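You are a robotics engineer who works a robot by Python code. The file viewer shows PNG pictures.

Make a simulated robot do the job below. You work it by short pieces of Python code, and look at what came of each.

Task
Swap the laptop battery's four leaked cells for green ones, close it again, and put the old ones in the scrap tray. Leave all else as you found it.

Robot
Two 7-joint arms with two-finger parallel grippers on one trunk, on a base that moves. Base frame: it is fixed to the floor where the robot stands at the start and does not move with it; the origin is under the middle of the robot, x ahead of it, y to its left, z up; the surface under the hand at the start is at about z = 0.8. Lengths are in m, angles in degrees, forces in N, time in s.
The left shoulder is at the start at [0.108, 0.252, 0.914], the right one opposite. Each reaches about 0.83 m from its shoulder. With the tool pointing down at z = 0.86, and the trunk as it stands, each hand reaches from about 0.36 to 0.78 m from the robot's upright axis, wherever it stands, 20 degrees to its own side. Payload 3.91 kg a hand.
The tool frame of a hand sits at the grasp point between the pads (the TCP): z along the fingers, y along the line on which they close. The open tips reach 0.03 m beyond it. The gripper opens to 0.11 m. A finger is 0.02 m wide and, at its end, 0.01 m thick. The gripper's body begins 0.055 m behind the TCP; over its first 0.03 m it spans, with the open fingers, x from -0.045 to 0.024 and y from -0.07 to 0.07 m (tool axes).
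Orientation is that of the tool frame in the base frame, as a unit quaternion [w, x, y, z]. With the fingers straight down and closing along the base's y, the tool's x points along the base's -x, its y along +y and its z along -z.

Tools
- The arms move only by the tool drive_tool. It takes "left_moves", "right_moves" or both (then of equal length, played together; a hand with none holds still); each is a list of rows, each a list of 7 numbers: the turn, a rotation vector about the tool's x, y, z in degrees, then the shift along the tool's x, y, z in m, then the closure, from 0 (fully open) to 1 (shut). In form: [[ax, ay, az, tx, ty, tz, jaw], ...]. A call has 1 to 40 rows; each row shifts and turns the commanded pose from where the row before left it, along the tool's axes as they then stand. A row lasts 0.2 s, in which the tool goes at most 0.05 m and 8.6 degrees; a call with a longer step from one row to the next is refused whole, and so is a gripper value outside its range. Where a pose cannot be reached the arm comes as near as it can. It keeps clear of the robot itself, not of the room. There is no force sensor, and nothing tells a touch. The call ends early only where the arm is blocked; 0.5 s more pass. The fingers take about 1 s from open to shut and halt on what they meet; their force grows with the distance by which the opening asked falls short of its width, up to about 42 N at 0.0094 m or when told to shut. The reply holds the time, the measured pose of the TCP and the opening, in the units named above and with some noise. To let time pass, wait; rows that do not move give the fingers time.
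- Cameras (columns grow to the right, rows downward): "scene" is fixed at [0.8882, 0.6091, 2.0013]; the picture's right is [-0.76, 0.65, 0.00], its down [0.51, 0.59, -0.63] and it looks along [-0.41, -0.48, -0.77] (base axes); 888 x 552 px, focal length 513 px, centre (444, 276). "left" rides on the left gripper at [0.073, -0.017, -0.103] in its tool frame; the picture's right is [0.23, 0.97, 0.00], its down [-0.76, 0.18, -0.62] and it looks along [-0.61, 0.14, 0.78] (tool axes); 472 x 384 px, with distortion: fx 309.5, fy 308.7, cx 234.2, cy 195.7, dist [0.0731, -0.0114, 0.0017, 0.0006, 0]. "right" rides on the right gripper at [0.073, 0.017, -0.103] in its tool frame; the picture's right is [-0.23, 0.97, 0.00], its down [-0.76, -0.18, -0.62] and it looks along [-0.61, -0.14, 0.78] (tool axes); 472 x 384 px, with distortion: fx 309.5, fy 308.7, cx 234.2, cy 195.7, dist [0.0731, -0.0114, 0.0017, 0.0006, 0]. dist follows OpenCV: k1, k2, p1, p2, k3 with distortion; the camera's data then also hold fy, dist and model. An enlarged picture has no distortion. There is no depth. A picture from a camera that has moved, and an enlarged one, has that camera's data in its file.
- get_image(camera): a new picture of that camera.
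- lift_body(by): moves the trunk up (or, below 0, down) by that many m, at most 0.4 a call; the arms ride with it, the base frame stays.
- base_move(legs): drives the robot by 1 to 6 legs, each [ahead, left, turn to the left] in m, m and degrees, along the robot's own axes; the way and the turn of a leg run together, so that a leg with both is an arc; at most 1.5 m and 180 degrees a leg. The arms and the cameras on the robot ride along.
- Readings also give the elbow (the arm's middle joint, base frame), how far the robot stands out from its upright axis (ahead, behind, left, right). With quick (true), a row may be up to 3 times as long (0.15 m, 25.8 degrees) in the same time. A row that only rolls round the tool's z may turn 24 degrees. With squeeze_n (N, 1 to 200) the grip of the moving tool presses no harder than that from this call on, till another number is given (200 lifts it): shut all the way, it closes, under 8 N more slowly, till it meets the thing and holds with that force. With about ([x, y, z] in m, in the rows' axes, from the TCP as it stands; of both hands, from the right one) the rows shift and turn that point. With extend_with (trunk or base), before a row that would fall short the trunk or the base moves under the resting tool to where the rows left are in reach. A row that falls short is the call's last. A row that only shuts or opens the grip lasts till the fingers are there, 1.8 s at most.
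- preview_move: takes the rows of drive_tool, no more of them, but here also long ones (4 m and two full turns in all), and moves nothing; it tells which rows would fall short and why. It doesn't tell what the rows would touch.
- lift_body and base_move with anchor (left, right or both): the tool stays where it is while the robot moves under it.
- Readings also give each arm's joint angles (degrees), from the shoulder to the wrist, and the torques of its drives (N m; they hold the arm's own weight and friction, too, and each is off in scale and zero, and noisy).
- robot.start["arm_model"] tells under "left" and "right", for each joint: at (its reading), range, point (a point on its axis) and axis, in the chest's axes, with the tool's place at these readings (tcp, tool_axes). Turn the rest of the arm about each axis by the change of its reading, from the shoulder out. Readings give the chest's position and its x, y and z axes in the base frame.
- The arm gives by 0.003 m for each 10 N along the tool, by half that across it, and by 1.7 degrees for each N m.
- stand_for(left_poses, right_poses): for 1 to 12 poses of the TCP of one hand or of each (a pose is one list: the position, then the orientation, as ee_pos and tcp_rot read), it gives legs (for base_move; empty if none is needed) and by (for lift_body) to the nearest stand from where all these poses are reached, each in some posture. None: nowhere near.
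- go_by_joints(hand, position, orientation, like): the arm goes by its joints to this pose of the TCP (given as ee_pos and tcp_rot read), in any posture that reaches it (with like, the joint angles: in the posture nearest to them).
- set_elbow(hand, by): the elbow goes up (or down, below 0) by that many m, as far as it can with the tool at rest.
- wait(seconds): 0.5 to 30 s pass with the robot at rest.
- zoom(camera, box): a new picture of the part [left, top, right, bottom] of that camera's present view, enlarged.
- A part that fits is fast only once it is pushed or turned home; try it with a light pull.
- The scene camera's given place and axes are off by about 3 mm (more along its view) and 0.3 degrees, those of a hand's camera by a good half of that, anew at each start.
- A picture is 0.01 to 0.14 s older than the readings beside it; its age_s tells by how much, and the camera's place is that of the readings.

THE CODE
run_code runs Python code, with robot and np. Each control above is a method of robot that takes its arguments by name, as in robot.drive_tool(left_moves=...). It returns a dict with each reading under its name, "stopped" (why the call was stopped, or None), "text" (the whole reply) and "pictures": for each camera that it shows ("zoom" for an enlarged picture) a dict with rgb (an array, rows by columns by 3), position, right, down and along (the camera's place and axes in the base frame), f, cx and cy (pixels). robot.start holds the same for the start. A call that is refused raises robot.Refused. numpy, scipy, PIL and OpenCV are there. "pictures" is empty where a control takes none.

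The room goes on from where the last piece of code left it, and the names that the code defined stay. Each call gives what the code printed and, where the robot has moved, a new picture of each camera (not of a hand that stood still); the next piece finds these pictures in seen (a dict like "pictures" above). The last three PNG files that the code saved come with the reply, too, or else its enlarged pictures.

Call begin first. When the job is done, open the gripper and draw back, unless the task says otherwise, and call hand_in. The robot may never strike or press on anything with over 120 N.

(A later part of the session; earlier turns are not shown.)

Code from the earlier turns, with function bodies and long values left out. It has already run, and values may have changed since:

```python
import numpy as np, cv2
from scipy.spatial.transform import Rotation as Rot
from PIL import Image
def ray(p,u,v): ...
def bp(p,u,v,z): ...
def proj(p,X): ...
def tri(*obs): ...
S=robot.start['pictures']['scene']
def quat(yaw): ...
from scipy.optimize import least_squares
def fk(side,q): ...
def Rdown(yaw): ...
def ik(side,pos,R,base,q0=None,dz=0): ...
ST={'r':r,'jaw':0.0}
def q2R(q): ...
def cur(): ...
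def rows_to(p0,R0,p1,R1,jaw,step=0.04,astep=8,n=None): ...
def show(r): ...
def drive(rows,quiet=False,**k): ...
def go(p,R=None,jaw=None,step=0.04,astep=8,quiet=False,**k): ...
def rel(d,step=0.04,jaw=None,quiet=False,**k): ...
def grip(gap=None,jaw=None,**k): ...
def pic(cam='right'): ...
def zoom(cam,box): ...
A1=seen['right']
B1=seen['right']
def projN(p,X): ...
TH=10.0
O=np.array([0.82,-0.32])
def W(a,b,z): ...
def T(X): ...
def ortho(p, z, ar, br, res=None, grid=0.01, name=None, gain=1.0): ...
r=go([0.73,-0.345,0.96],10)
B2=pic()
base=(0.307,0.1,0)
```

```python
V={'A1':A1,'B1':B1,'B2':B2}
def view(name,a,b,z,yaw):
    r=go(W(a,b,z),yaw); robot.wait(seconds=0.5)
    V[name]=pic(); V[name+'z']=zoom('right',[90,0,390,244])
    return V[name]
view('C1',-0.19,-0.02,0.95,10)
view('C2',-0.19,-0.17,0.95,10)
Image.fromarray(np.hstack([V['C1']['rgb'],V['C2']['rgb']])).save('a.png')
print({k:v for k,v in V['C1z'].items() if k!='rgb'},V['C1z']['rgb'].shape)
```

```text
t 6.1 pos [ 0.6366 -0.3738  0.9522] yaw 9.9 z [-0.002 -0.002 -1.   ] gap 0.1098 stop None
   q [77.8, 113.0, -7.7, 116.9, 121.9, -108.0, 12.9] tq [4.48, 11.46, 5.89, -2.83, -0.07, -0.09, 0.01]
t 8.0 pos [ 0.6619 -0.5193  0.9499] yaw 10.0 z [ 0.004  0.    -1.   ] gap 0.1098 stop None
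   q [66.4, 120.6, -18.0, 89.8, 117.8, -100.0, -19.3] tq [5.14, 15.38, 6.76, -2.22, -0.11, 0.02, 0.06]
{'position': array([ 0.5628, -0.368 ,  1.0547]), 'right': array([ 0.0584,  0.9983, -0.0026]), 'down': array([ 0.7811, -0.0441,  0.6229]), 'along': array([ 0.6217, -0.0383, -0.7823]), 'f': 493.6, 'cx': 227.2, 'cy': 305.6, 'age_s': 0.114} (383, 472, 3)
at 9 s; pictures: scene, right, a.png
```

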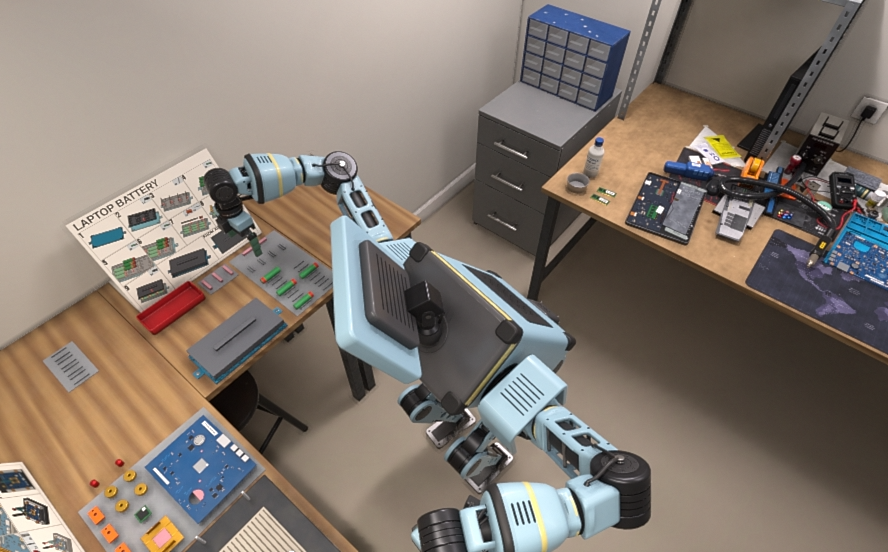

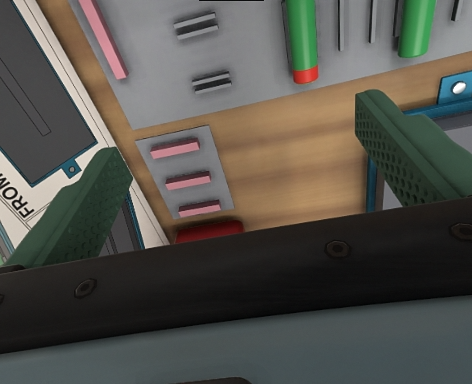

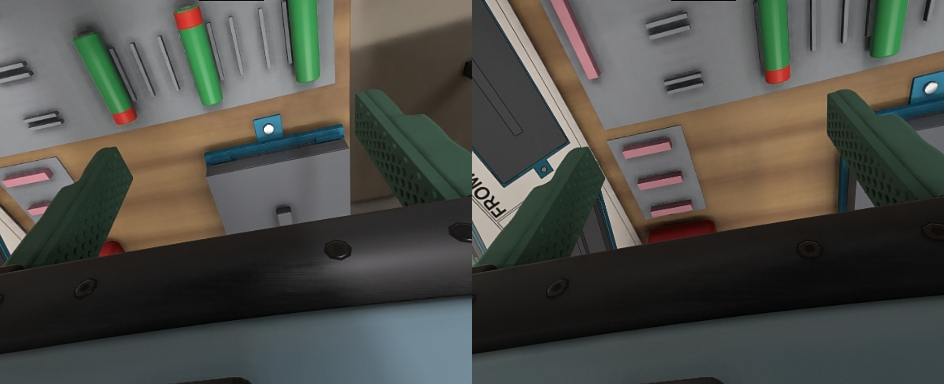

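```python
print('screw',T(tri((V['C1'],268.5,129),(V['C2'],459.5,88),(A1,183.5,37.5))[0]))
print('mat corner',T(bp(V['C2'],134,129,0.8)),T(bp(V['C2'],136,140,0.8)),T(bp(V['C2'],208,125,0.8)),T(bp(V['C1'],335,82,0.8)))
print('smat',T(tri((V['C2'],208,125),(V['C1'],57,156))[0]))
ortho(V['C2'],0.80,(-0.25,0.0),(-0.32,-0.1),name='a.png');
ortho(V['C1'],0.80,(-0.3,-0.05),(-0.16,0.07),name='b.png');
```

```text
screw [-0.1344 -0.0021  0.8049]
mat corner [-0.1607 -0.2665  0.8   ] [-0.1502 -0.2695  0.8   ] [-0.1497 -0.2017  0.8   ] [-0.1599  0.0557  0.8   ]
smat [-0.1484 -0.2022  0.7979]
at 9 s; pictures: a.png, b.png
```

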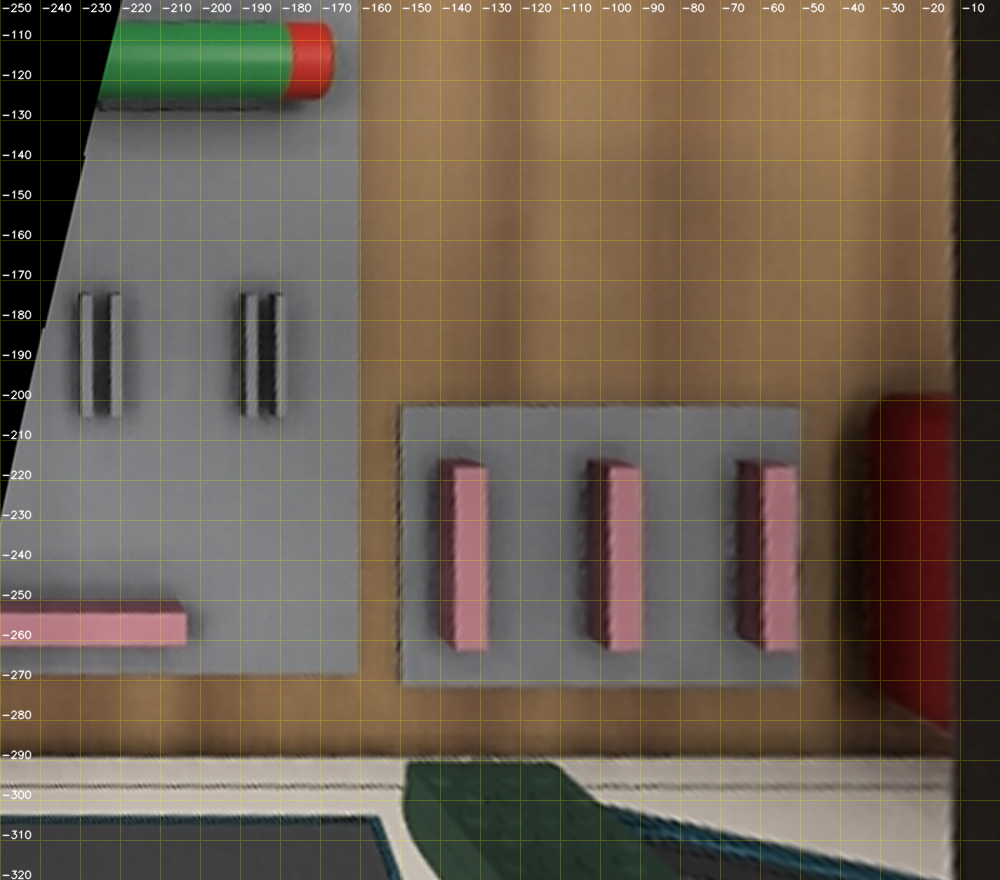

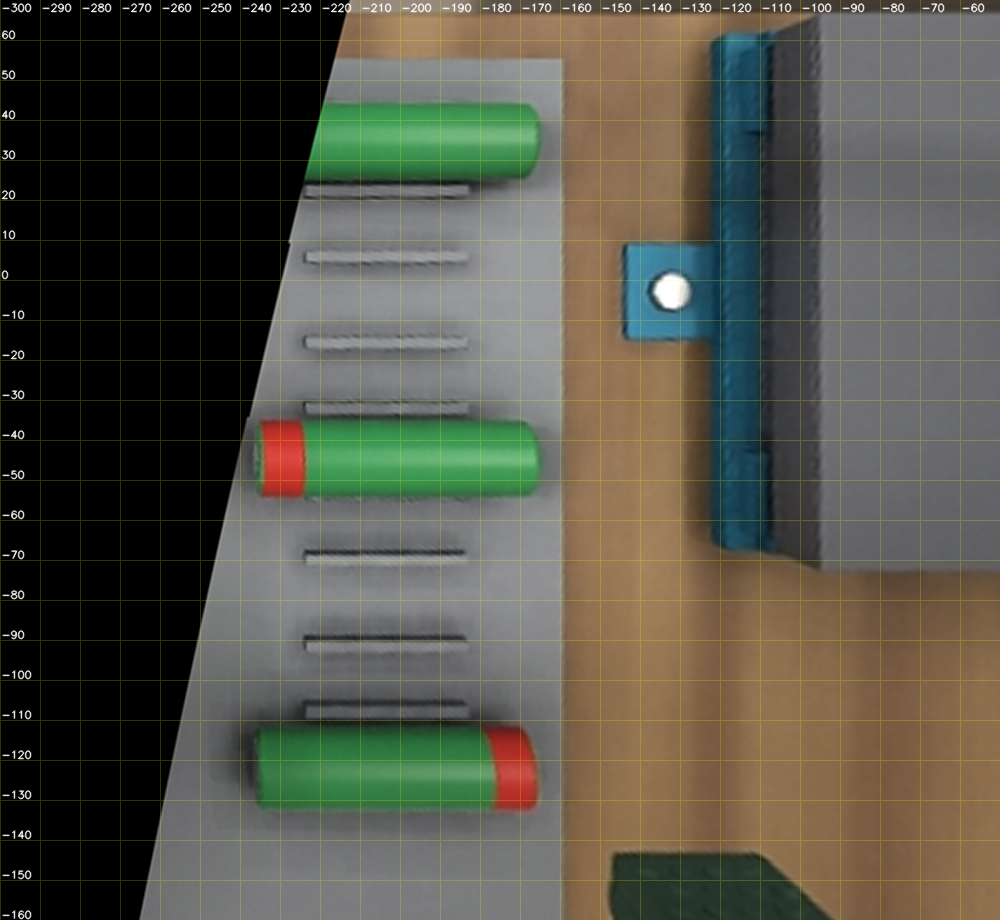

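```python
FE={'s1':(-0.150,-0.2015,0.799),'s2':(-0.050,-0.2015,0.799),'s3':(-0.150,-0.271,0.799),'s4':(-0.05,-0.271,0.799),'m1':(-0.1605,-0.268,0.799),'m2':(-0.160,0.055,0.799),'scr':(-0.134,-0.002,0.805),'l1':(-0.115,-0.063,0.831)}
OB={}
def blocked(u,v):
    if u<15 or u>457 or v<15: return True
    if v>262-(u*0.155)-10: return True
    if u<145 and v>135: return True
    if u>345 and v>80: return True
    return False
def snap(name):
    p=pic();V[name]=p
    for f,X in FE.items():
        u,v=proj(p,W(*X))
        if blocked(u,v): continue
        l=int(np.clip(u-40,0,392));t=int(np.clip(v-32,0,319))
        OB[(name,f)]=zoom('right',[l,t,l+80,t+65])
    print(name,[f for n,f in OB if n==name])
snap('C2')
for nm,a,b,z,y in [('D1',-0.12,-0.18,0.93,-35),('D2',-0.11,-0.18,0.92,-80),('D3',-0.13,-0.02,0.93,-80),('D4',-0.08,-0.10,0.96,-130),('D5',-0.07,-0.17,0.93,-150)]:
    r=go(W(a,b,z),y,astep=8); robot.wait(seconds=0.5); snap(nm)
    if r['stopped']: break
Image.fromarray(np.vstack([np.hstack([V[k]['rgb'] for k in ks]) for ks in (['C2','D1','D2'],['D3','D4','D5'])])).save('a.png')
```

```text
C2 ['s1', 's2', 's4', 'm1']
t 10.2 pos [ 0.7325 -0.5188  0.9313] yaw -35.2 z [-0.007 -0.002 -1.   ] gap 0.1098 stop None
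   q [41.9, 124.5, -7.6, 80.8, 124.7, -90.8, 23.1] tq [8.76, 15.8, 5.94, -2.83, -0.13, -0.02, -0.01]
D1 ['s1', 's2', 's3', 's4']
t 12.3 pos [ 0.7432 -0.5156  0.9177] yaw -79.8 z [ 0.006  0.001 -1.   ] gap 0.1098 stop None
   q [38.2, 129.6, -12.6, 81.0, 131.8, -83.8, 64.6] tq [9.59, 15.36, 5.58, -3.73, -0.15, -0.1, 0.02]
D2 ['s1', 's2', 's3', 's4', 'm1']
t 14.2 pos [ 0.6949 -0.3609  0.9308] yaw -80.4 z [ 0.  0. -1.] gap 0.1098 stop None
   q [54.7, 131.0, -6.3, 112.5, 130.7, -84.8, 93.1] tq [6.4, 11.43, 6.22, -4.27, 0.03, -0.13, 0.01]
D3 ['scr', 'l1']
t 16.5 pos [ 0.7592 -0.432   0.9615] yaw -129.7 z [ 0.     0.004 -1.   ] gap 0.1098 stop None
   q [38.1, 131.6, 0.3, 87.7, 132.0, -89.4, 128.1] tq [9.99, 13.9, 5.76, -3.87, -0.13, 0.07, 0.04]
D4 ['s1', 'm2', 'scr', 'l1']
t 18.0 pos [ 0.7805 -0.5006  0.9288] yaw -150.0 z [ 0.  0. -1.] gap 0.1098 stop None
   q [28.9, 130.1, -2.5, 75.0, 132.1, -86.5, 136.6] tq [11.21, 15.71, 5.32, -4.06, -0.14, 0.03, 0.12]
D5 ['s1', 's2', 's3', 's4', 'm1']
at 18 s; pictures: scene, right, a.png
```

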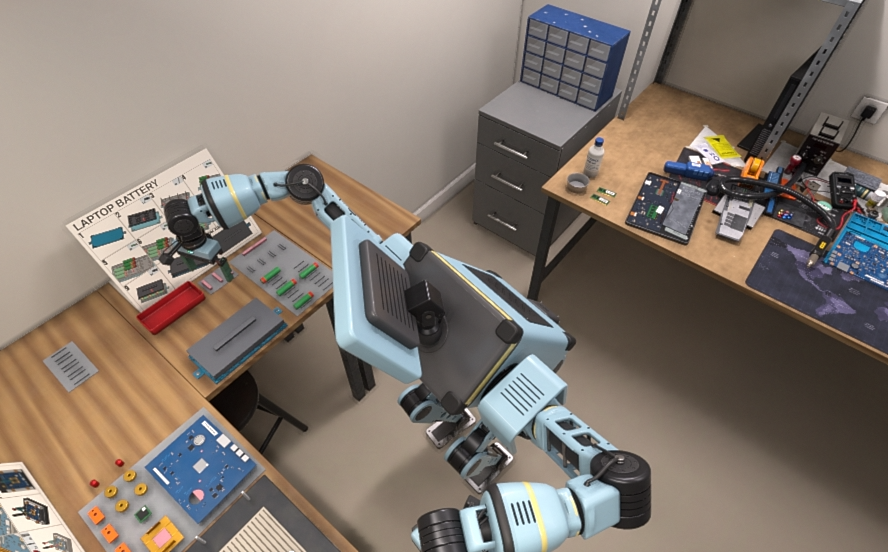

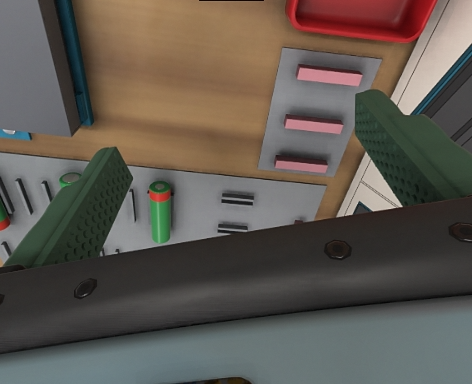

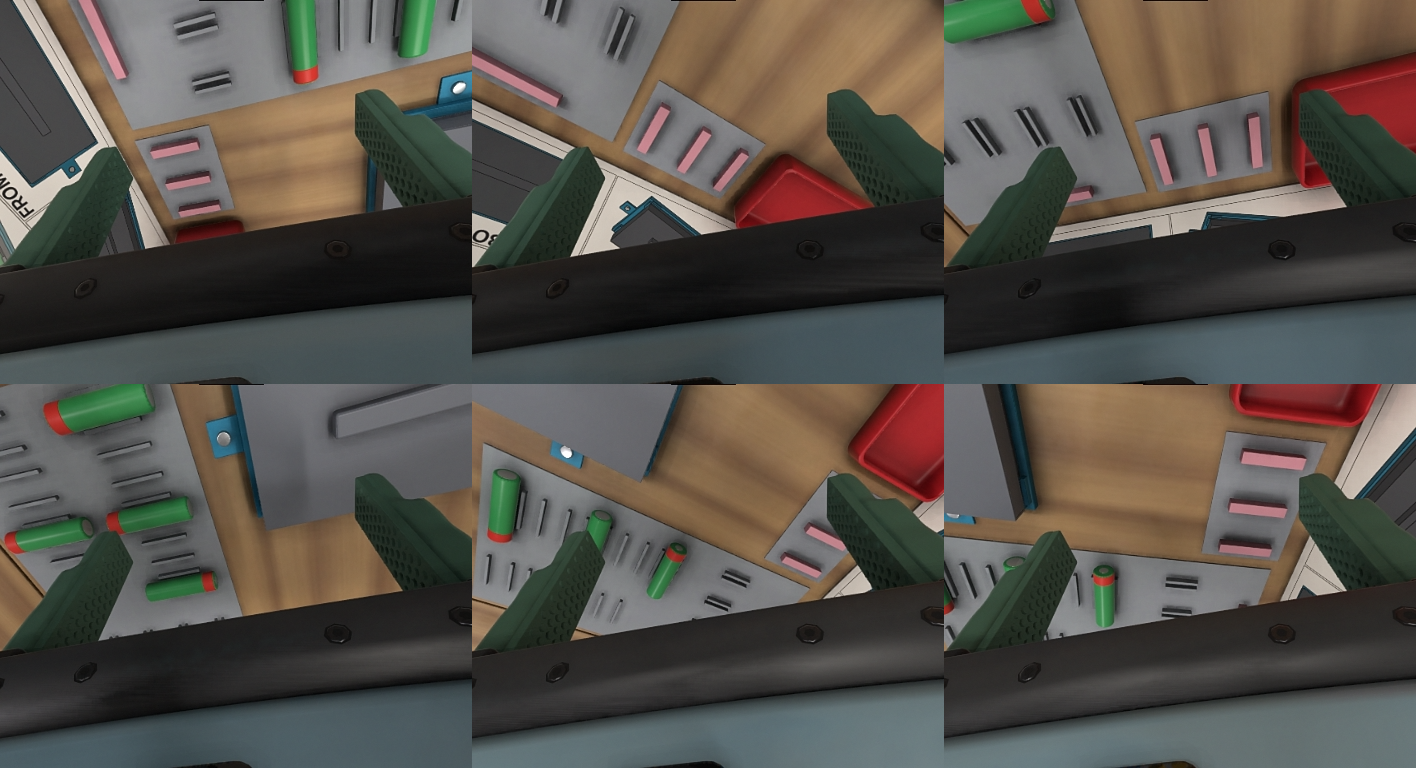

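```python
for nm,a,b,z,y in [('D6',-0.10,-0.10,0.97,-20),('D7',-0.13,-0.04,0.93,10)]:
    r=go(W(a,b,z),y,astep=8); robot.wait(seconds=0.5); snap(nm)
def patch(p,X,h=0.009,res=0.0001):
    return ortho(p,X[2],(X[0]-h,X[0]+h-1e-7),(X[1]-h+1e-7,X[1]+h),res=res,grid=None)
names=['C2','D1','D2','D3','D4','D5','D6','D7']
rowsI=[]
for f,X in FE.items():
    row=[]
    for n in names:
        im=patch(OB[(n,f)],X) if (n,f) in OB else np.zeros((180,180,3),'u1')
        im=cv2.resize(im,(140,140));cv2.drawMarker(im,(70,70),(255,255,0),0,10,1);cv2.putText(im,n+f,(2,12),0,0.4,(255,255,255))
        row.append(im)
    rowsI.append(np.hstack(row))
Image.fromarray(np.vstack(rowsI)).save('a.png')
```

```text
t 22.3 pos [ 0.7388 -0.4369  0.9698] yaw -19.8 z [-0.005 -0.005 -1.   ] gap 0.1098 stop None
   q [40.1, 116.9, 16.3, 89.9, 117.5, -104.4, 27.0] tq [9.06, 14.44, 6.85, -1.81, -0.11, 0.0, 0.1]
D6 ['s1', 's2', 's4', 'l1']
t 24.0 pos [ 0.698  -0.3796  0.9312] yaw 10.0 z [ 0.006  0.003 -1.   ] gap 0.1098 stop None
   q [55.5, 112.4, 5.2, 109.6, 118.0, -101.0, 10.5] tq [7.61, 13.12, 6.58, -2.12, 0.04, -0.14, 0.12]
D7 ['scr', 'l1']
at 24 s; pictures: scene, right, a.png
```

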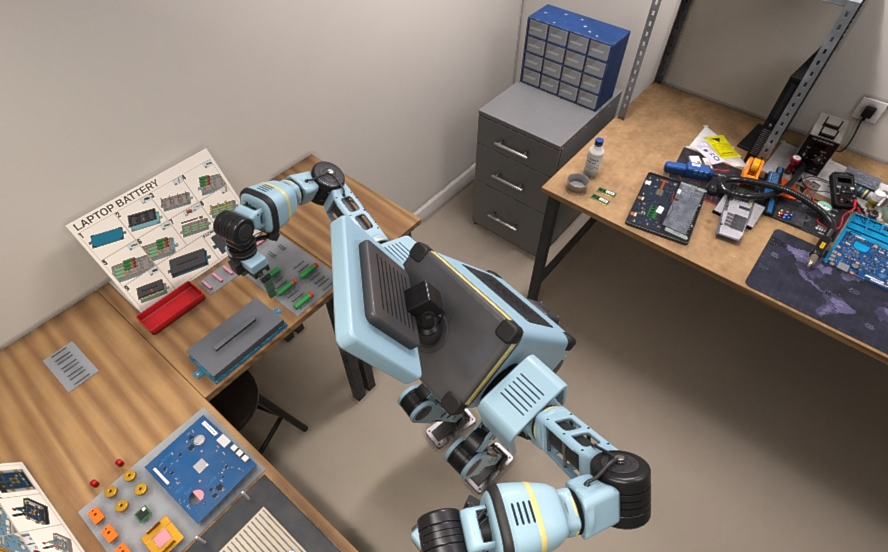

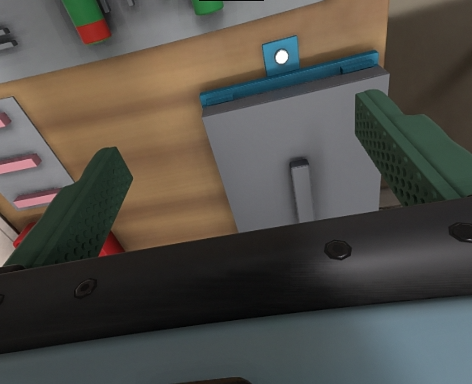

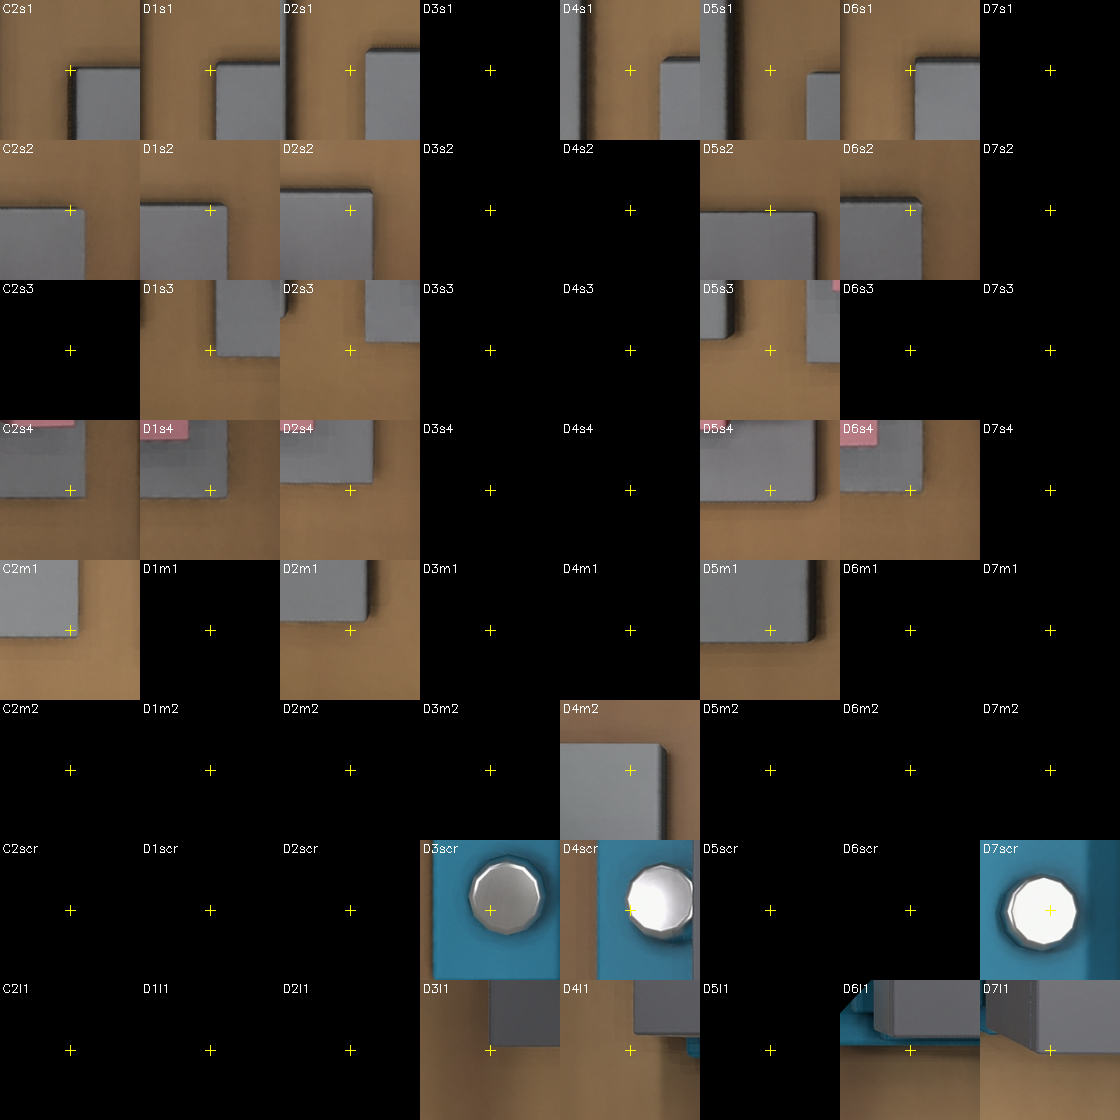

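```python
CL={'s1':dict(C2=(77,69),D1=(77,64),D2=(86,52),D4=(101,62),D5=(107,73),D6=(76,63)),
's2':dict(C2=(85,69),D1=(87,65),D2=(92,53),D5=(114,72),D6=(82,63)),
's3':dict(D1=(77,76),D2=(86,62),D5=(107,82)),
's4':dict(C2=(85,78),D1=(87,78),D2=(93,63),D5=(114,80),D6=(82,71)),
'm1':dict(C2=(78,77),D2=(87,60),D5=(108,81)),
'scr':dict(D3=(87,59),D4=(101,59),D7=(65,71)),
'l1':dict(D3=(70,66),D4=(74,54),D6=(53,55),D7=(60,72))}
obs=[]
for f,d in CL.items():
    for n,(x,y) in d.items():
        X=FE[f];P=W(X[0]+(x-70)*0.018/140,X[1]-(y-70)*0.018/140,X[2]);p=OB[(n,f)]
        obs.append((f,n,p,proj(p,P)))
def fix(p,c):
    M=np.stack([p['right'],p['down'],p['along']],1)
    q=dict(p);q['position']=np.array(p['position'])+M@c[:3];M2=M@Rot.from_rotvec(c[3:6]).as_matrix()
    q['right'],q['down'],q['along']=M2.T;q['fixed']=True
    return q
fs=list(CL)
def res(x):
    c=x[:6];out=[]
    for f,n,p,uv in obs:
        X=x[6+3*fs.index(f):9+3*fs.index(f)];q=fix(p,c);o,d=ray(q,*uv);e=(X-o)-d*((X-o)@d);out+=list(e/0.0003)
    return np.r_[out,c[:3]/0.002,c[3:]/np.radians(0.2)]
x0=np.r_[np.zeros(6),np.concatenate([W(*FE[f]) for f in fs])]
s=least_squares(res,x0,x_scale=0.001)
CAL=s.x[:6];print(CAL[:3]*1000,np.degrees(CAL[3:]))
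cov=np.linalg.inv(s.jac.T@s.jac);sd=np.sqrt(np.diag(cov));print(sd[:3]*1000,np.degrees(sd[3:6]),sd[6:9]*1000)
for i,f in enumerate(fs): print(f,T(s.x[6+3*i:9+3*i]))
e=s.fun[:-6].reshape(-1,3)*0.3;print('rms mm',np.sqrt((e**2).sum(1).mean()))
for (f,n,_,_),ee in zip(obs,e): print(f,n,np.round(ee,2))
```

```text
[1.4345 1.6632 2.0331] [-0.0287 -0.2565  0.0875]
[0.4658 1.2874 1.5791] [0.1104 0.0921 0.0862] [0.1609 0.1934 2.0706]
s1 [-0.1474 -0.2016  0.7999]
s2 [-0.0469 -0.2021  0.7998]
s3 [-0.1479 -0.2728  0.7991]
s4 [-0.0472 -0.2723  0.8   ]
m1 [-0.1579 -0.2688  0.7997]
scr [-0.1318 -0.0025  0.8055]
l1 [-0.1151 -0.0625  0.8343]
rms mm 0.4924810594148536
s1 C2 [-0.26 -0.23 -0.1 ]
s1 D1 [-0.16  0.5  -0.19]
s1 D2 [ 0.37 -0.26  0.06]
s1 D4 [ 0.53 -0.41  0.02]
s1 D5 [-0.45  0.58  0.11]
s1 D6 [-0.03 -0.18  0.1 ]
s2 C2 [-0.2  -0.34 -0.15]
s2 D1 [-0.23  0.44 -0.24]
s2 D2 [ 0.64 -0.19  0.25]
s2 D5 [-0.29  0.36 -0.02]
s2 D6 [ 0.07 -0.27  0.17]
s3 D1 [-0.34  0.38 -0.3 ]
s3 D2 [ 0.46 -0.36  0.22]
s3 D5 [-0.11 -0.03  0.08]
s4 C2 [-0.21 -0.32 -0.09]
s4 D1 [-0.11  0.68 -0.46]
s4 D2 [ 0.55 -0.18  0.3 ]
s4 D5 [-0.32  0.05  0.02]
s4 D6 [ 0.08 -0.24  0.22]
m1 C2 [-0.24 -0.19 -0.04]
m1 D2 [ 0.59 -0.22  0.07]
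m1 D5 [-0.35  0.41 -0.03]
scr D3 [-0.14  0.52 -0.12]
scr D4 [-0.21 -0.33  0.05]
scr D7 [ 0.36 -0.19  0.07]
l1 D3 [-0.1   0.34 -0.2 ]
l1 D4 [-0.23 -0.02  0.1 ]
l1 D6 [ 0.22 -0.27  0.04]
l1 D7 [ 0.11 -0.05  0.06]
at 24 s; pictures: none, as the robot has not moved
```

```python
P=[robot.get_image(camera='right') for i in range(6)]
print(P[0].keys())
for p in P: print(p['pictures']['right']['position'],p['pictures']['right']['along'],p['pictures']['right']['right'],p.get('right_ee_pos'),p.get('right_tcp_rot'))
def toolcam(p):
    # camera pose in tool frame, nominal
    q=dict(p);q['position']=np.array([0.073,0.017,-0.103]);q['right'],q['down'],q['along']=MT.T;return q
Ms=[];ps=[]
for p in P:
    if 'right_tcp_rot' in p:
        R=q2R(p['right_tcp_rot']);c=p['pictures']['right'];Ms.append(R.T@np.stack([c['right'],c['down'],c['along']],1));ps.append(R.T@(c['position']-np.array(p['right_ee_pos'])))
print(np.mean(Ms,0) if Ms else None,np.array(ps))
```

```text
dict_keys(['stopped', 'text', 'taken', 'pictures'])
[ 0.6252 -0.3754  1.0332] [ 0.6248 -0.0331 -0.7801] [0.058  0.9983 0.0039] None None
[ 0.6252 -0.3754  1.0332] [ 0.6248 -0.0331 -0.7801] [0.058  0.9983 0.0039] None None
[ 0.6252 -0.3754  1.0332] [ 0.6248 -0.0331 -0.7801] [0.058  0.9983 0.0039] None None
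[ 0.6252 -0.3754  1.0332] [ 0.6248 -0.0331 -0.7801] [0.058  0.9983 0.0039] None None
[ 0.6252 -0.3754  1.0332] [ 0.6248 -0.0331 -0.7801] [0.058  0.9983 0.0039] None None
[ 0.6252 -0.3754  1.0332] [ 0.6248 -0.0331 -0.7801] [0.058  0.9983 0.0039] None None
None []
at 24 s; pictures: none, as the robot has not moved
```

```python
Ms=[];ps=[]
for i in range(6):
    r=robot.wait(seconds=0.5);c=pic();R=q2R(r['right_tcp_rot'])
    Ms.append(R.T@np.stack([c['right'],c['down'],c['along']],1));ps.append(R.T@(c['position']-np.array(r['right_ee_pos'])))
    print(r['right_ee_pos'],r['right_tcp_rot'],c['position'],c['along'],r['right_finger_gap'])
MT=np.mean(Ms,0);PT=np.mean(ps,0);print(MT,PT,np.std(ps,0))
ST['r']=r
def toolcam(p,cal=True):
    q=dict(p);q['position']=PT;q['right'],q['down'],q['along']=MT.T
    return fix(q,CAL) if cal else q
def mark(p,pts,sc=2,col=(255,255,0)):
    im=cv2.resize(p['rgb'],None,fx=sc,fy=sc,interpolation=cv2.INTER_CUBIC)
    for X in pts:
        u,v=proj(p,X);cv2.drawMarker(im,(int(round((u+.5)*sc-.5)),int(round((v+.5)*sc-.5))),col,0,9,1)
    return im
FZ={}
g=r['right_finger_gap']
FZ['oL']=(zoom('right',[80,130,160,195]),g);FZ['oR']=(zoom('right',[335,75,415,140]),g)
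r=grip(gap=0.02);g=r['right_finger_gap']
FZ['c']=(zoom('right',[195,95,310,188]),g)
ims=[]
for k,(p,g) in FZ.items():
    pts=[[sx*0.01,sy*g/2,0.03] for sx in(-1,1) for sy in (-1,1)]
    ims.append(mark(toolcam(p),pts,1)[:380])
Image.fromarray(np.hstack(ims)).save('a.png')
```

```text
[0.6981, -0.3797, 0.931] [0.003, -0.087, 0.996, 0.001] [ 0.6253 -0.3755  1.0332] [ 0.6247 -0.0336 -0.7802] 0.1098
[0.6981, -0.3797, 0.931] [0.003, -0.087, 0.996, 0.001] [ 0.6253 -0.3755  1.0333] [ 0.6247 -0.0337 -0.7801] 0.1098
[0.6981, -0.3797, 0.931] [0.003, -0.087, 0.996, 0.001] [ 0.6253 -0.3755  1.0333] [ 0.6248 -0.0337 -0.7801] 0.1098
[0.6981, -0.3797, 0.931] [0.003, -0.087, 0.996, 0.001] [ 0.6253 -0.3755  1.0333] [ 0.6247 -0.0337 -0.7801] 0.1098
[0.6981, -0.3797, 0.931] [0.003, -0.087, 0.996, 0.001] [ 0.6253 -0.3755  1.0332] [ 0.6247 -0.0336 -0.7801] 0.1098
[0.6981, -0.3797, 0.931] [0.003, -0.087, 0.996, 0.001] [ 0.6253 -0.3755  1.0332] [ 0.6247 -0.0336 -0.7801] 0.1098
[[-0.2309 -0.7623 -0.6046]
 [ 0.973  -0.1815 -0.1426]
 [-0.001  -0.6213  0.7836]] [ 0.0703  0.0169 -0.1027] [0. 0. 0.]
t 28.7 pos [ 0.6981 -0.3797  0.931 ] yaw 10.0 z [ 0.006  0.003 -1.   ] gap 0.0197 stop None
   q [55.5, 112.3, 5.2, 109.6, 118.0, -101.0, 10.4] tq [6.8, 13.67, 6.83, -2.44, -0.07, -0.04, 0.06]
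at 29 s; pictures: scene, right, a.png
```

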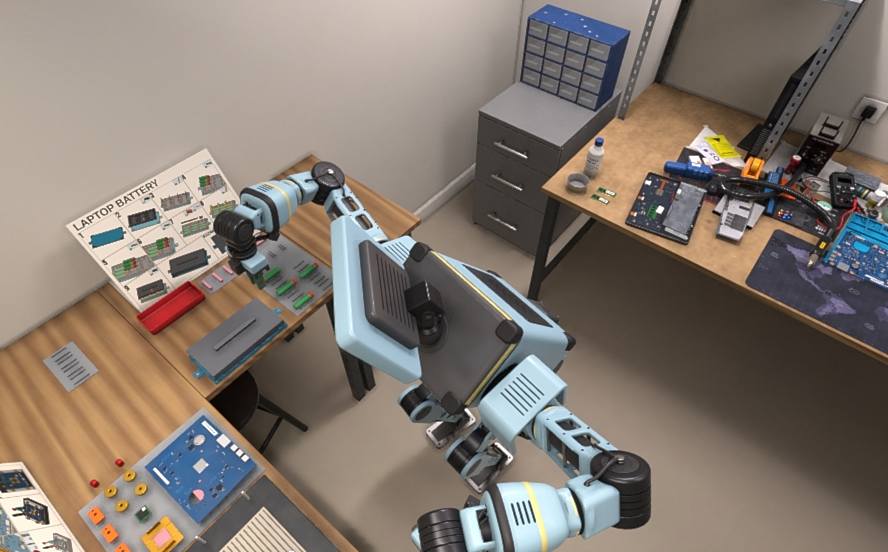

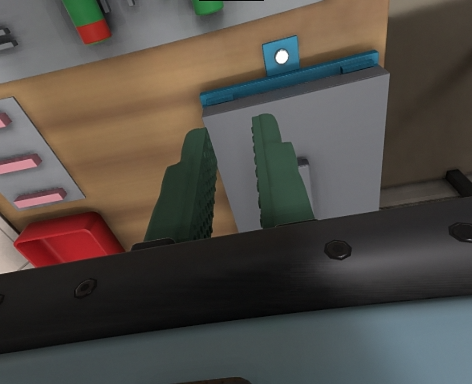

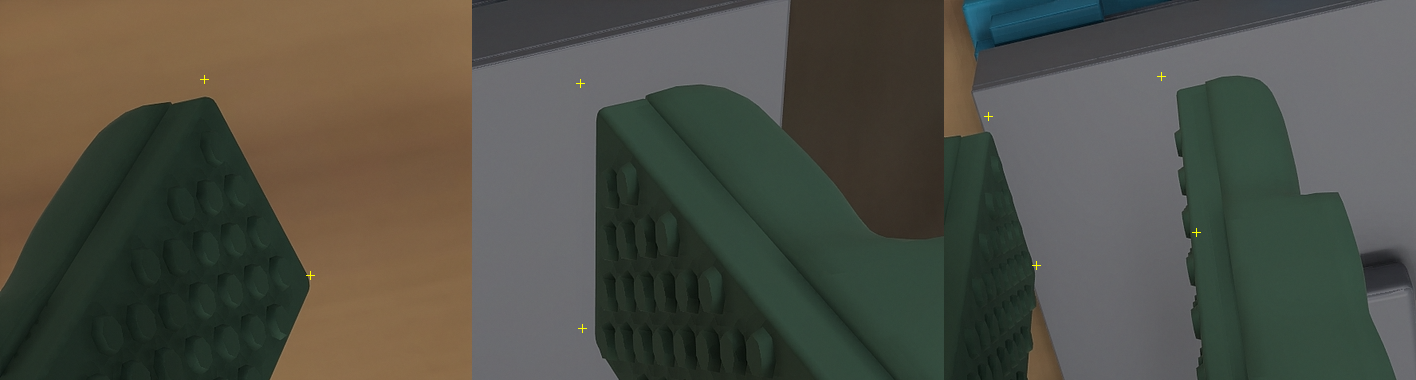

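```python
TP=dict(A1=[0.7057,-0.3024,1.0226],B1=[0.7999,-0.3348,0.9612],B2=[0.7306,-0.3453,0.958],C1=[0.6366,-0.3738,0.9522],C2=[0.6619,-0.5193,0.9499],D1=[0.7325,-0.5188,0.9313],D2=[0.7432,-0.5156,0.9177],D3=[0.6949,-0.3609,0.9308],D4=[0.7592,-0.432,0.9615],D5=[0.7805,-0.5006,0.9288],D6=[0.7388,-0.4369,0.9698],D7=[0.698,-0.3796,0.9312])
CMD=dict(B1=[0.80,-0.335,0.96],B2=[0.73,-0.345,0.96],C1=W(-0.19,-0.02,0.95),C2=W(-0.19,-0.17,0.95),D1=W(-0.12,-0.18,0.93),D2=W(-0.11,-0.18,0.92),D3=W(-0.13,-0.02,0.93),D4=W(-0.08,-0.10,0.96),D5=W(-0.07,-0.17,0.93),D6=W(-0.10,-0.10,0.97),D7=W(-0.13,-0.04,0.93))
for n,t in TP.items():
    c=V[n];M=np.stack([c['right'],c['down'],c['along']],1);R=M@MT.T
    d=R.T@(c['position']-np.array(t));e=R@(d-np.array([0.073,0.017,-0.103]))
    print(n,'tool',d*1000,'world err',e*1000,'z',R[:,2],'yaw %.2f'%np.degrees(np.arctan2(-R[0,1],R[1,1])), (np.array(t)-CMD[n])*1000 if n in CMD else '')
```

```text
A1 tool [  71.5498   18.4464 -104.6399] world err [1.4435 1.45   1.6425] z [ 0.0031 -0.0012 -1.    ] yaw 0.07 
B1 tool [  71.3812   17.5675 -102.6918] world err [ 1.494   0.8414 -0.312 ] z [-0.0016 -0.0017 -1.    ] yaw 10.07 [-0.1  0.2  1.2]
B2 tool [  73.0125   17.4646 -104.0989] world err [-0.1044  0.4518  1.0993] z [ 0.008   0.0027 -1.    ] yaw 10.34 [ 0.6 -0.3 -2. ]
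C1 tool [  71.5431   18.1106 -102.6612] world err [ 1.2425  1.3456 -0.3415] z [ 0.0018 -0.0036 -1.    ] yaw 10.00 [ 0.2405 -1.1107  2.2   ]
C2 tool [  72.7763   17.7163 -103.0887] world err [0.0948 0.7445 0.0875] z [ 0.0062 -0.0023 -1.0001] yaw 10.04 [-0.5067  1.1105 -0.1   ]
D1 tool [  72.4606   18.058  -102.8958] world err [ 1.0462  0.561  -0.1114] z [-0.0041 -0.0052 -1.    ] yaw -34.78 [-0.5797 -0.6968  1.3   ]
D2 tool [  73.5914   17.2899 -103.7291] world err [0.1755 0.6351 0.7289] z [ 0.0052 -0.0019 -1.    ] yaw -79.69 [ 0.2722  0.7667 -2.3   ]
D3 tool [  73.0577   18.5396 -103.1367] world err [1.5072 0.3204 0.136 ] z [-0.0003 -0.0003 -1.0001] yaw -80.15 [-0.548   1.3704  0.8   ]
D4 tool [  74.1439   17.3163 -102.4071] world err [ 0.9702  0.6847 -0.5916] z [-0.0012  0.0036 -1.    ] yaw -129.43 [0.6198 0.3726 1.5   ]
D5 tool [  74.0418   17.8578 -102.4905] world err [ 1.3313 -0.2125 -0.513 ] z [-0.003  -0.0032 -1.    ] yaw -149.52 [-0.0836 -1.0273 -1.2   ]
D6 tool [  72.9611   19.3209 -103.5054] world err [0.8198 2.175  0.4904] z [ 0.0014 -0.0074 -1.    ] yaw -19.74 [-0.084  -1.0544 -0.2   ]
D7 tool [  70.312    16.9498 -102.4257] world err [ 2.6588  0.4202 -0.5576] z [ 0.0058  0.0027 -1.0001] yaw 10.02 [-0.9209  2.3666  1.2   ]
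at 29 s; pictures: none, as the robot has not moved
```

```python
rt=np.array([-0.017,0.073,0]);rt/=np.linalg.norm(rt)
al=np.array([-0.073,-0.017,0.094]);al/=np.linalg.norm(al)
MT=np.stack([rt,np.cross(al,rt),al],1);print(MT)
ZR=dict(B1=[-0.006,-0.003],B2=[0.005,0.007],C1=[-0.002,-0.002],C2=[0.004,0],D1=[-0.007,-0.002],D2=[0.006,0.001],D3=[0,0],D4=[0,0.004],D5=[0,0],D6=[-0.005,-0.005],D7=[0.006,0.003])
YR=dict(B1=9.9,B2=10.3,C1=9.9,C2=10.0,D1=-35.2,D2=-79.8,D3=-80.4,D4=-129.7,D5=-150,D6=-19.8,D7=10)
E=[]
for n in ZR:
    c=V[n];R=np.stack([c['right'],c['down'],c['along']],1)@MT.T
    dz=R[:,2]-np.r_[ZR[n],-1];E.append(np.r_[dz[:2]*1000,(R.T@dz)[:2]*1000,np.degrees(np.arctan2(-R[0,1],R[1,1]))-YR[n]])
print(np.round(E,2),np.mean(E,0))
fo=[('oL',1,-1,(213,94)),('oL',-1,-1,(311,283)),('oR',1,1,(125,107)),('oR',-1,1,(124,342)),('c',1,-1,(46,131)),('c',-1,-1,(92,270)),('c',1,1,(233,88))]
def res(x):
    global PT
    PT=x[:3];out=[]
    for k,sx,sy,uv in fo:
        p,g=FZ[k];out+=list(proj(toolcam(p),[sx*x[4],sy*(g/2+x[3]),0.03])-np.array(uv))
    return np.array(out)
s2=least_squares(res,[0.073,0.017,-0.103,0.0005,0.01],x_scale=0.001);print(s2.x*1000,np.round(s2.fun,1))
PT=s2.x[:3]
```

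```text
[[-0.2268 -0.7615 -0.6072]
 [ 0.9739 -0.1773 -0.1414]
 [ 0.     -0.6234  0.7819]]
[[ 1.63  2.39 -2.02  2.08 -0.07]
 [ 0.27 -3.16  0.29 -3.16 -0.2 ]
 [ 1.12 -0.45 -1.02 -0.63 -0.14]
 [-0.48 -1.22  0.68 -1.12 -0.19]
 [ 1.78 -0.46 -1.72  0.64  0.19]
 [ 0.35 -0.15 -0.21  0.32 -0.12]
 [ 0.82  2.4   2.23  1.21  0.02]
 [ 1.58  0.54  1.43  0.87  0.03]
 [-0.06 -3.31 -1.72  2.83  0.24]
 [ 4.59 -0.04 -4.33  1.53 -0.18]
 [-2.9   0.86  2.71  1.34 -0.22]] [ 0.791  -0.2366 -0.3348  0.5371 -0.058 ]
[  72.5424   16.4029 -103.17      0.8821    9.7043] [-0.6  1.2  1.8 -0.4 -0.1 -0.8  0.3 -1.7 -0.1 -0.8 -0.8  2.3 -0.8  1.2]
at 29 s; pictures: none, as the robot has not moved
```

```python
def F(p): return p if p.get('fixed') else fix(p,CAL)
def campose(p):
    # tool pose as given by the camera's pose
    q=F(p);qt=toolcam(p)
    R=np.stack([q['right'],q['down'],q['along']],1)@np.stack([qt['right'],qt['down'],qt['along']],1).T
    return q['position']-R@qt['position'],R
go(W(-0.0005,-0.0025,0.92),10,jaw=1-0.035/0.11)
go(W(-0.0005,-0.0025,0.885),10)
Z=[]
for d in [(0,0,0),(0.0005,0,0),(0.0005,0,0),(0.0005,0,0),(0,0.0005,0),(0,0.0005,0),(-0.0015,-0.001,0)]:
    r=rel(W(*d)-W(0,0,0),quiet=True);z=zoom('right',[170,30,330,160]);Z.append(z)
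    print(d,T(np.array(r['right_ee_pos']))*1000,T(campose(z)[0])*1000,r['right_tcp_rot'],campose(z)[1][:,2])
ortho(F(pic()),0.8343,(-0.08,0.12),(-0.07,0.07),name='a.png');
ortho(F(V['D7']),0.8343,(-0.13,0.02),(-0.07,0.07),name='b.png');
ortho(F(V['D3']),0.8343,(-0.13,0.02),(-0.07,0.07),name='c.png');
```

```text
t 30.0 pos [ 0.8219 -0.3224  0.9192] yaw 9.9 z [-0.002 -0.    -1.   ] gap 0.0347 stop None
   q [19.0, 130.7, 24.5, 93.6, 127.2, -85.7, 8.6] tq [13.19, 10.19, 6.11, -3.1, -0.11, 0.05, 0.05]
t 30.6 pos [ 0.8191 -0.3237  0.8845] yaw 9.9 z [ 0.    -0.002 -1.   ] gap 0.0347 stop None
   q [17.8, 128.6, 23.0, 97.6, 124.5, -81.4, 10.4] tq [12.68, 10.18, 6.36, -3.36, -0.13, 0.04, -0.01]
(0, 0, 0) [ -1.4824  -3.8003 884.4   ] [ -1.3743  -2.8165 883.5016] [0.0, -0.086, 0.996, 0.0] [-0.0004 -0.0011 -1.    ]
(0.0005, 0, 0) [ -1.5636  -3.6845 884.6   ] [ -1.4273  -2.6914 883.7259] [0.0, -0.086, 0.996, 0.0] [-0.0002 -0.0009 -1.    ]
(0.0005, 0, 0) [ -0.1384  -4.2404 884.2   ] [  2.267   -2.4741 884.2144] [0.0, -0.086, 0.996, 0.0] [-0.0001  0.0003 -1.    ]
(0.0005, 0, 0) [ -0.2369  -4.223  884.3   ] [  2.305   -2.4815 884.3385] [0.0, -0.086, 0.996, 0.0] [ 0.0002  0.0003 -1.    ]
(0, 0.0005, 0) [ -0.1384  -4.2404 884.3   ] [  2.3033  -2.4947 884.3378] [0.0, -0.086, 0.996, 0.0] [ 0.0003  0.0001 -1.    ]
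(0, 0.0005, 0) [ -0.1675  -3.8291 883.8   ] [  0.8622  -0.9919 884.2902] [0.0, -0.086, 0.996, 0.0] [-0.0006 -0.001  -1.    ]
(-0.0015, -0.001, 0) [ -0.2079  -4.6343 885.1   ] [  0.5785  -3.4484 884.0096] [0.001, -0.086, 0.996, 0.0] [ 0.0009 -0.0016 -0.9999]
at 33 s; pictures: scene, right, a.png, b.png, c.png
```

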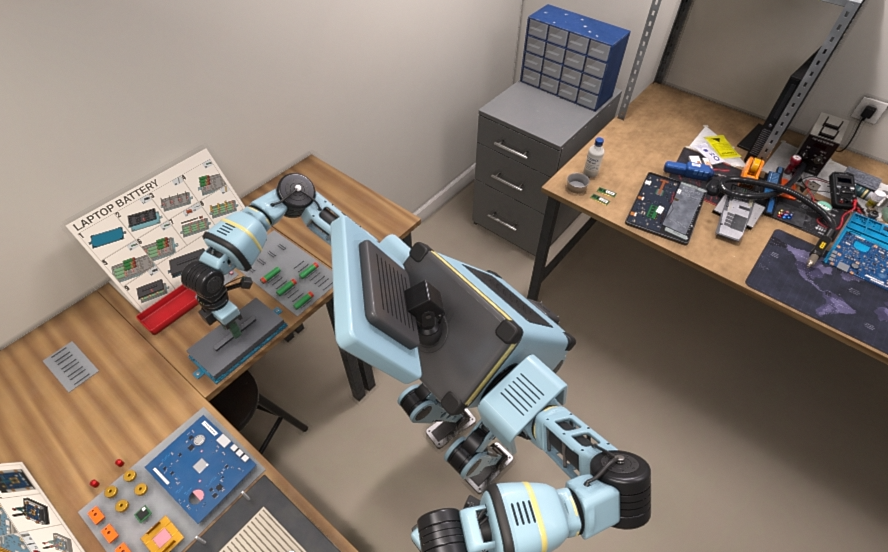

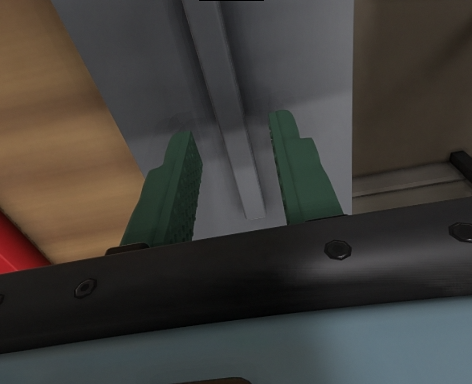

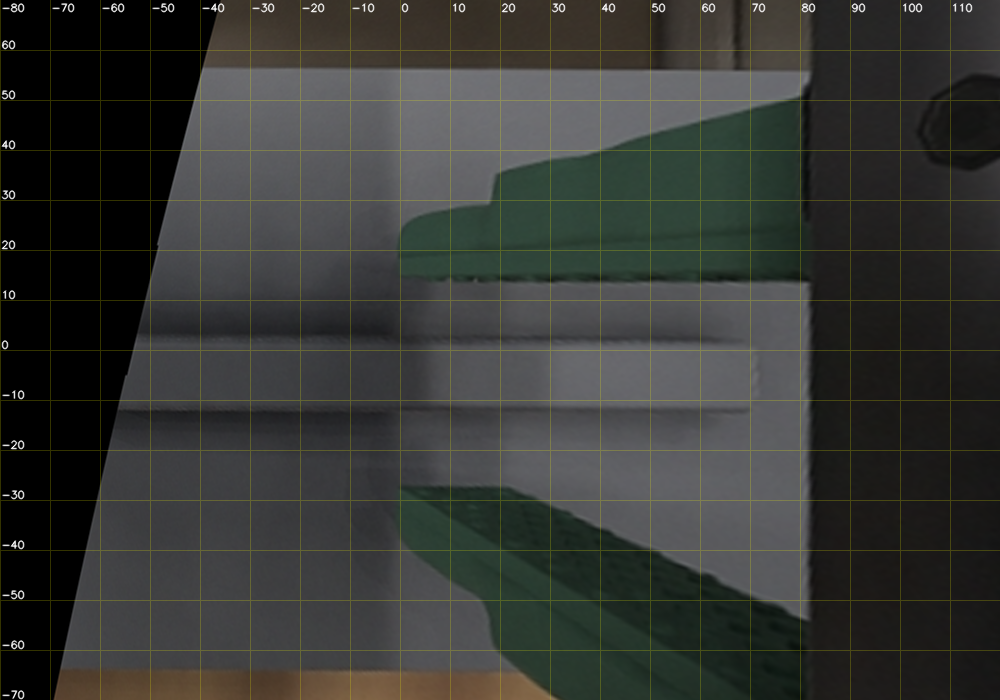

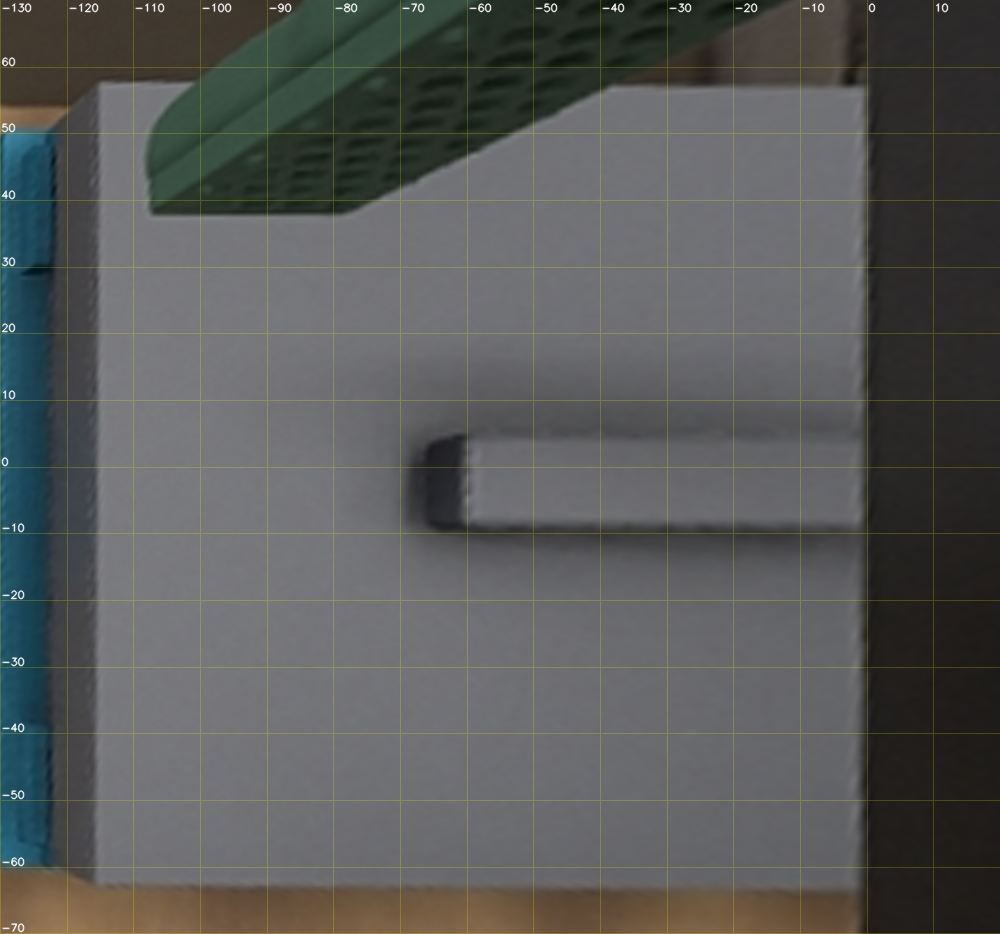

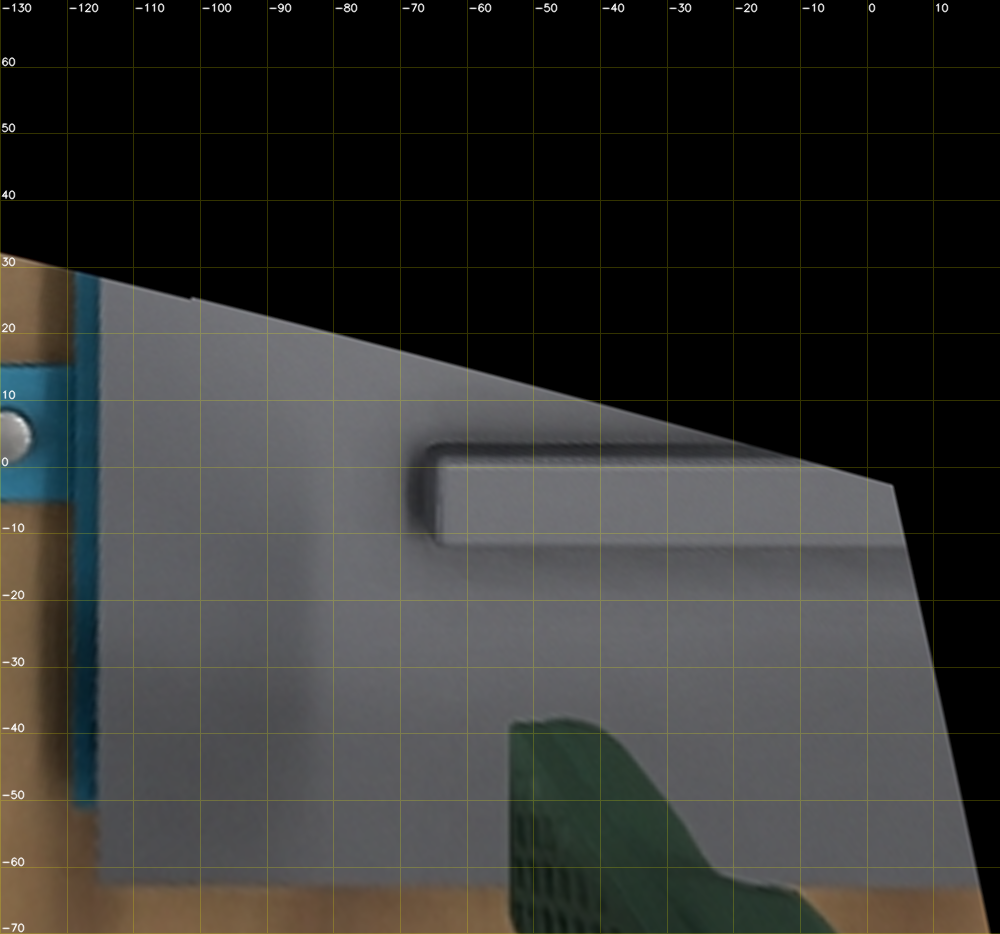

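```python
def gray(p): return cv2.cvtColor(p['rgb'],cv2.COLOR_RGB2GRAY).astype('f4')
for z in Z:
    g=gray(z)[40:80].mean(0) if False else cv2.GaussianBlur(gray(z),(0,0),2)[60]
    d=np.gradient(g);i=np.argmax(d[:200]);j=120+np.argmin(d[120:300])
    def sp(k): return k+0.5*(d[k-1]-d[k+1])/(d[k-1]-2*d[k]+d[k+1])
    print(round(sp(i),2),round(sp(j),2),'px per mm',z['f']/165)
Image.fromarray(np.hstack([Z[0]['rgb'],Z[5]['rgb']])).save('a.png')
```

```text
73.6 174.73 px per mm 5.569090909090909
74.21 175.23 px per mm 5.569090909090909
75.81 176.75 px per mm 5.569090909090909
75.31 176.42 px per mm 5.569090909090909
75.51 176.42 px per mm 5.569090909090909
73.05 174.25 px per mm 5.569090909090909
77.78 178.53 px per mm 5.569090909090909
at 33 s; pictures: a.png
```

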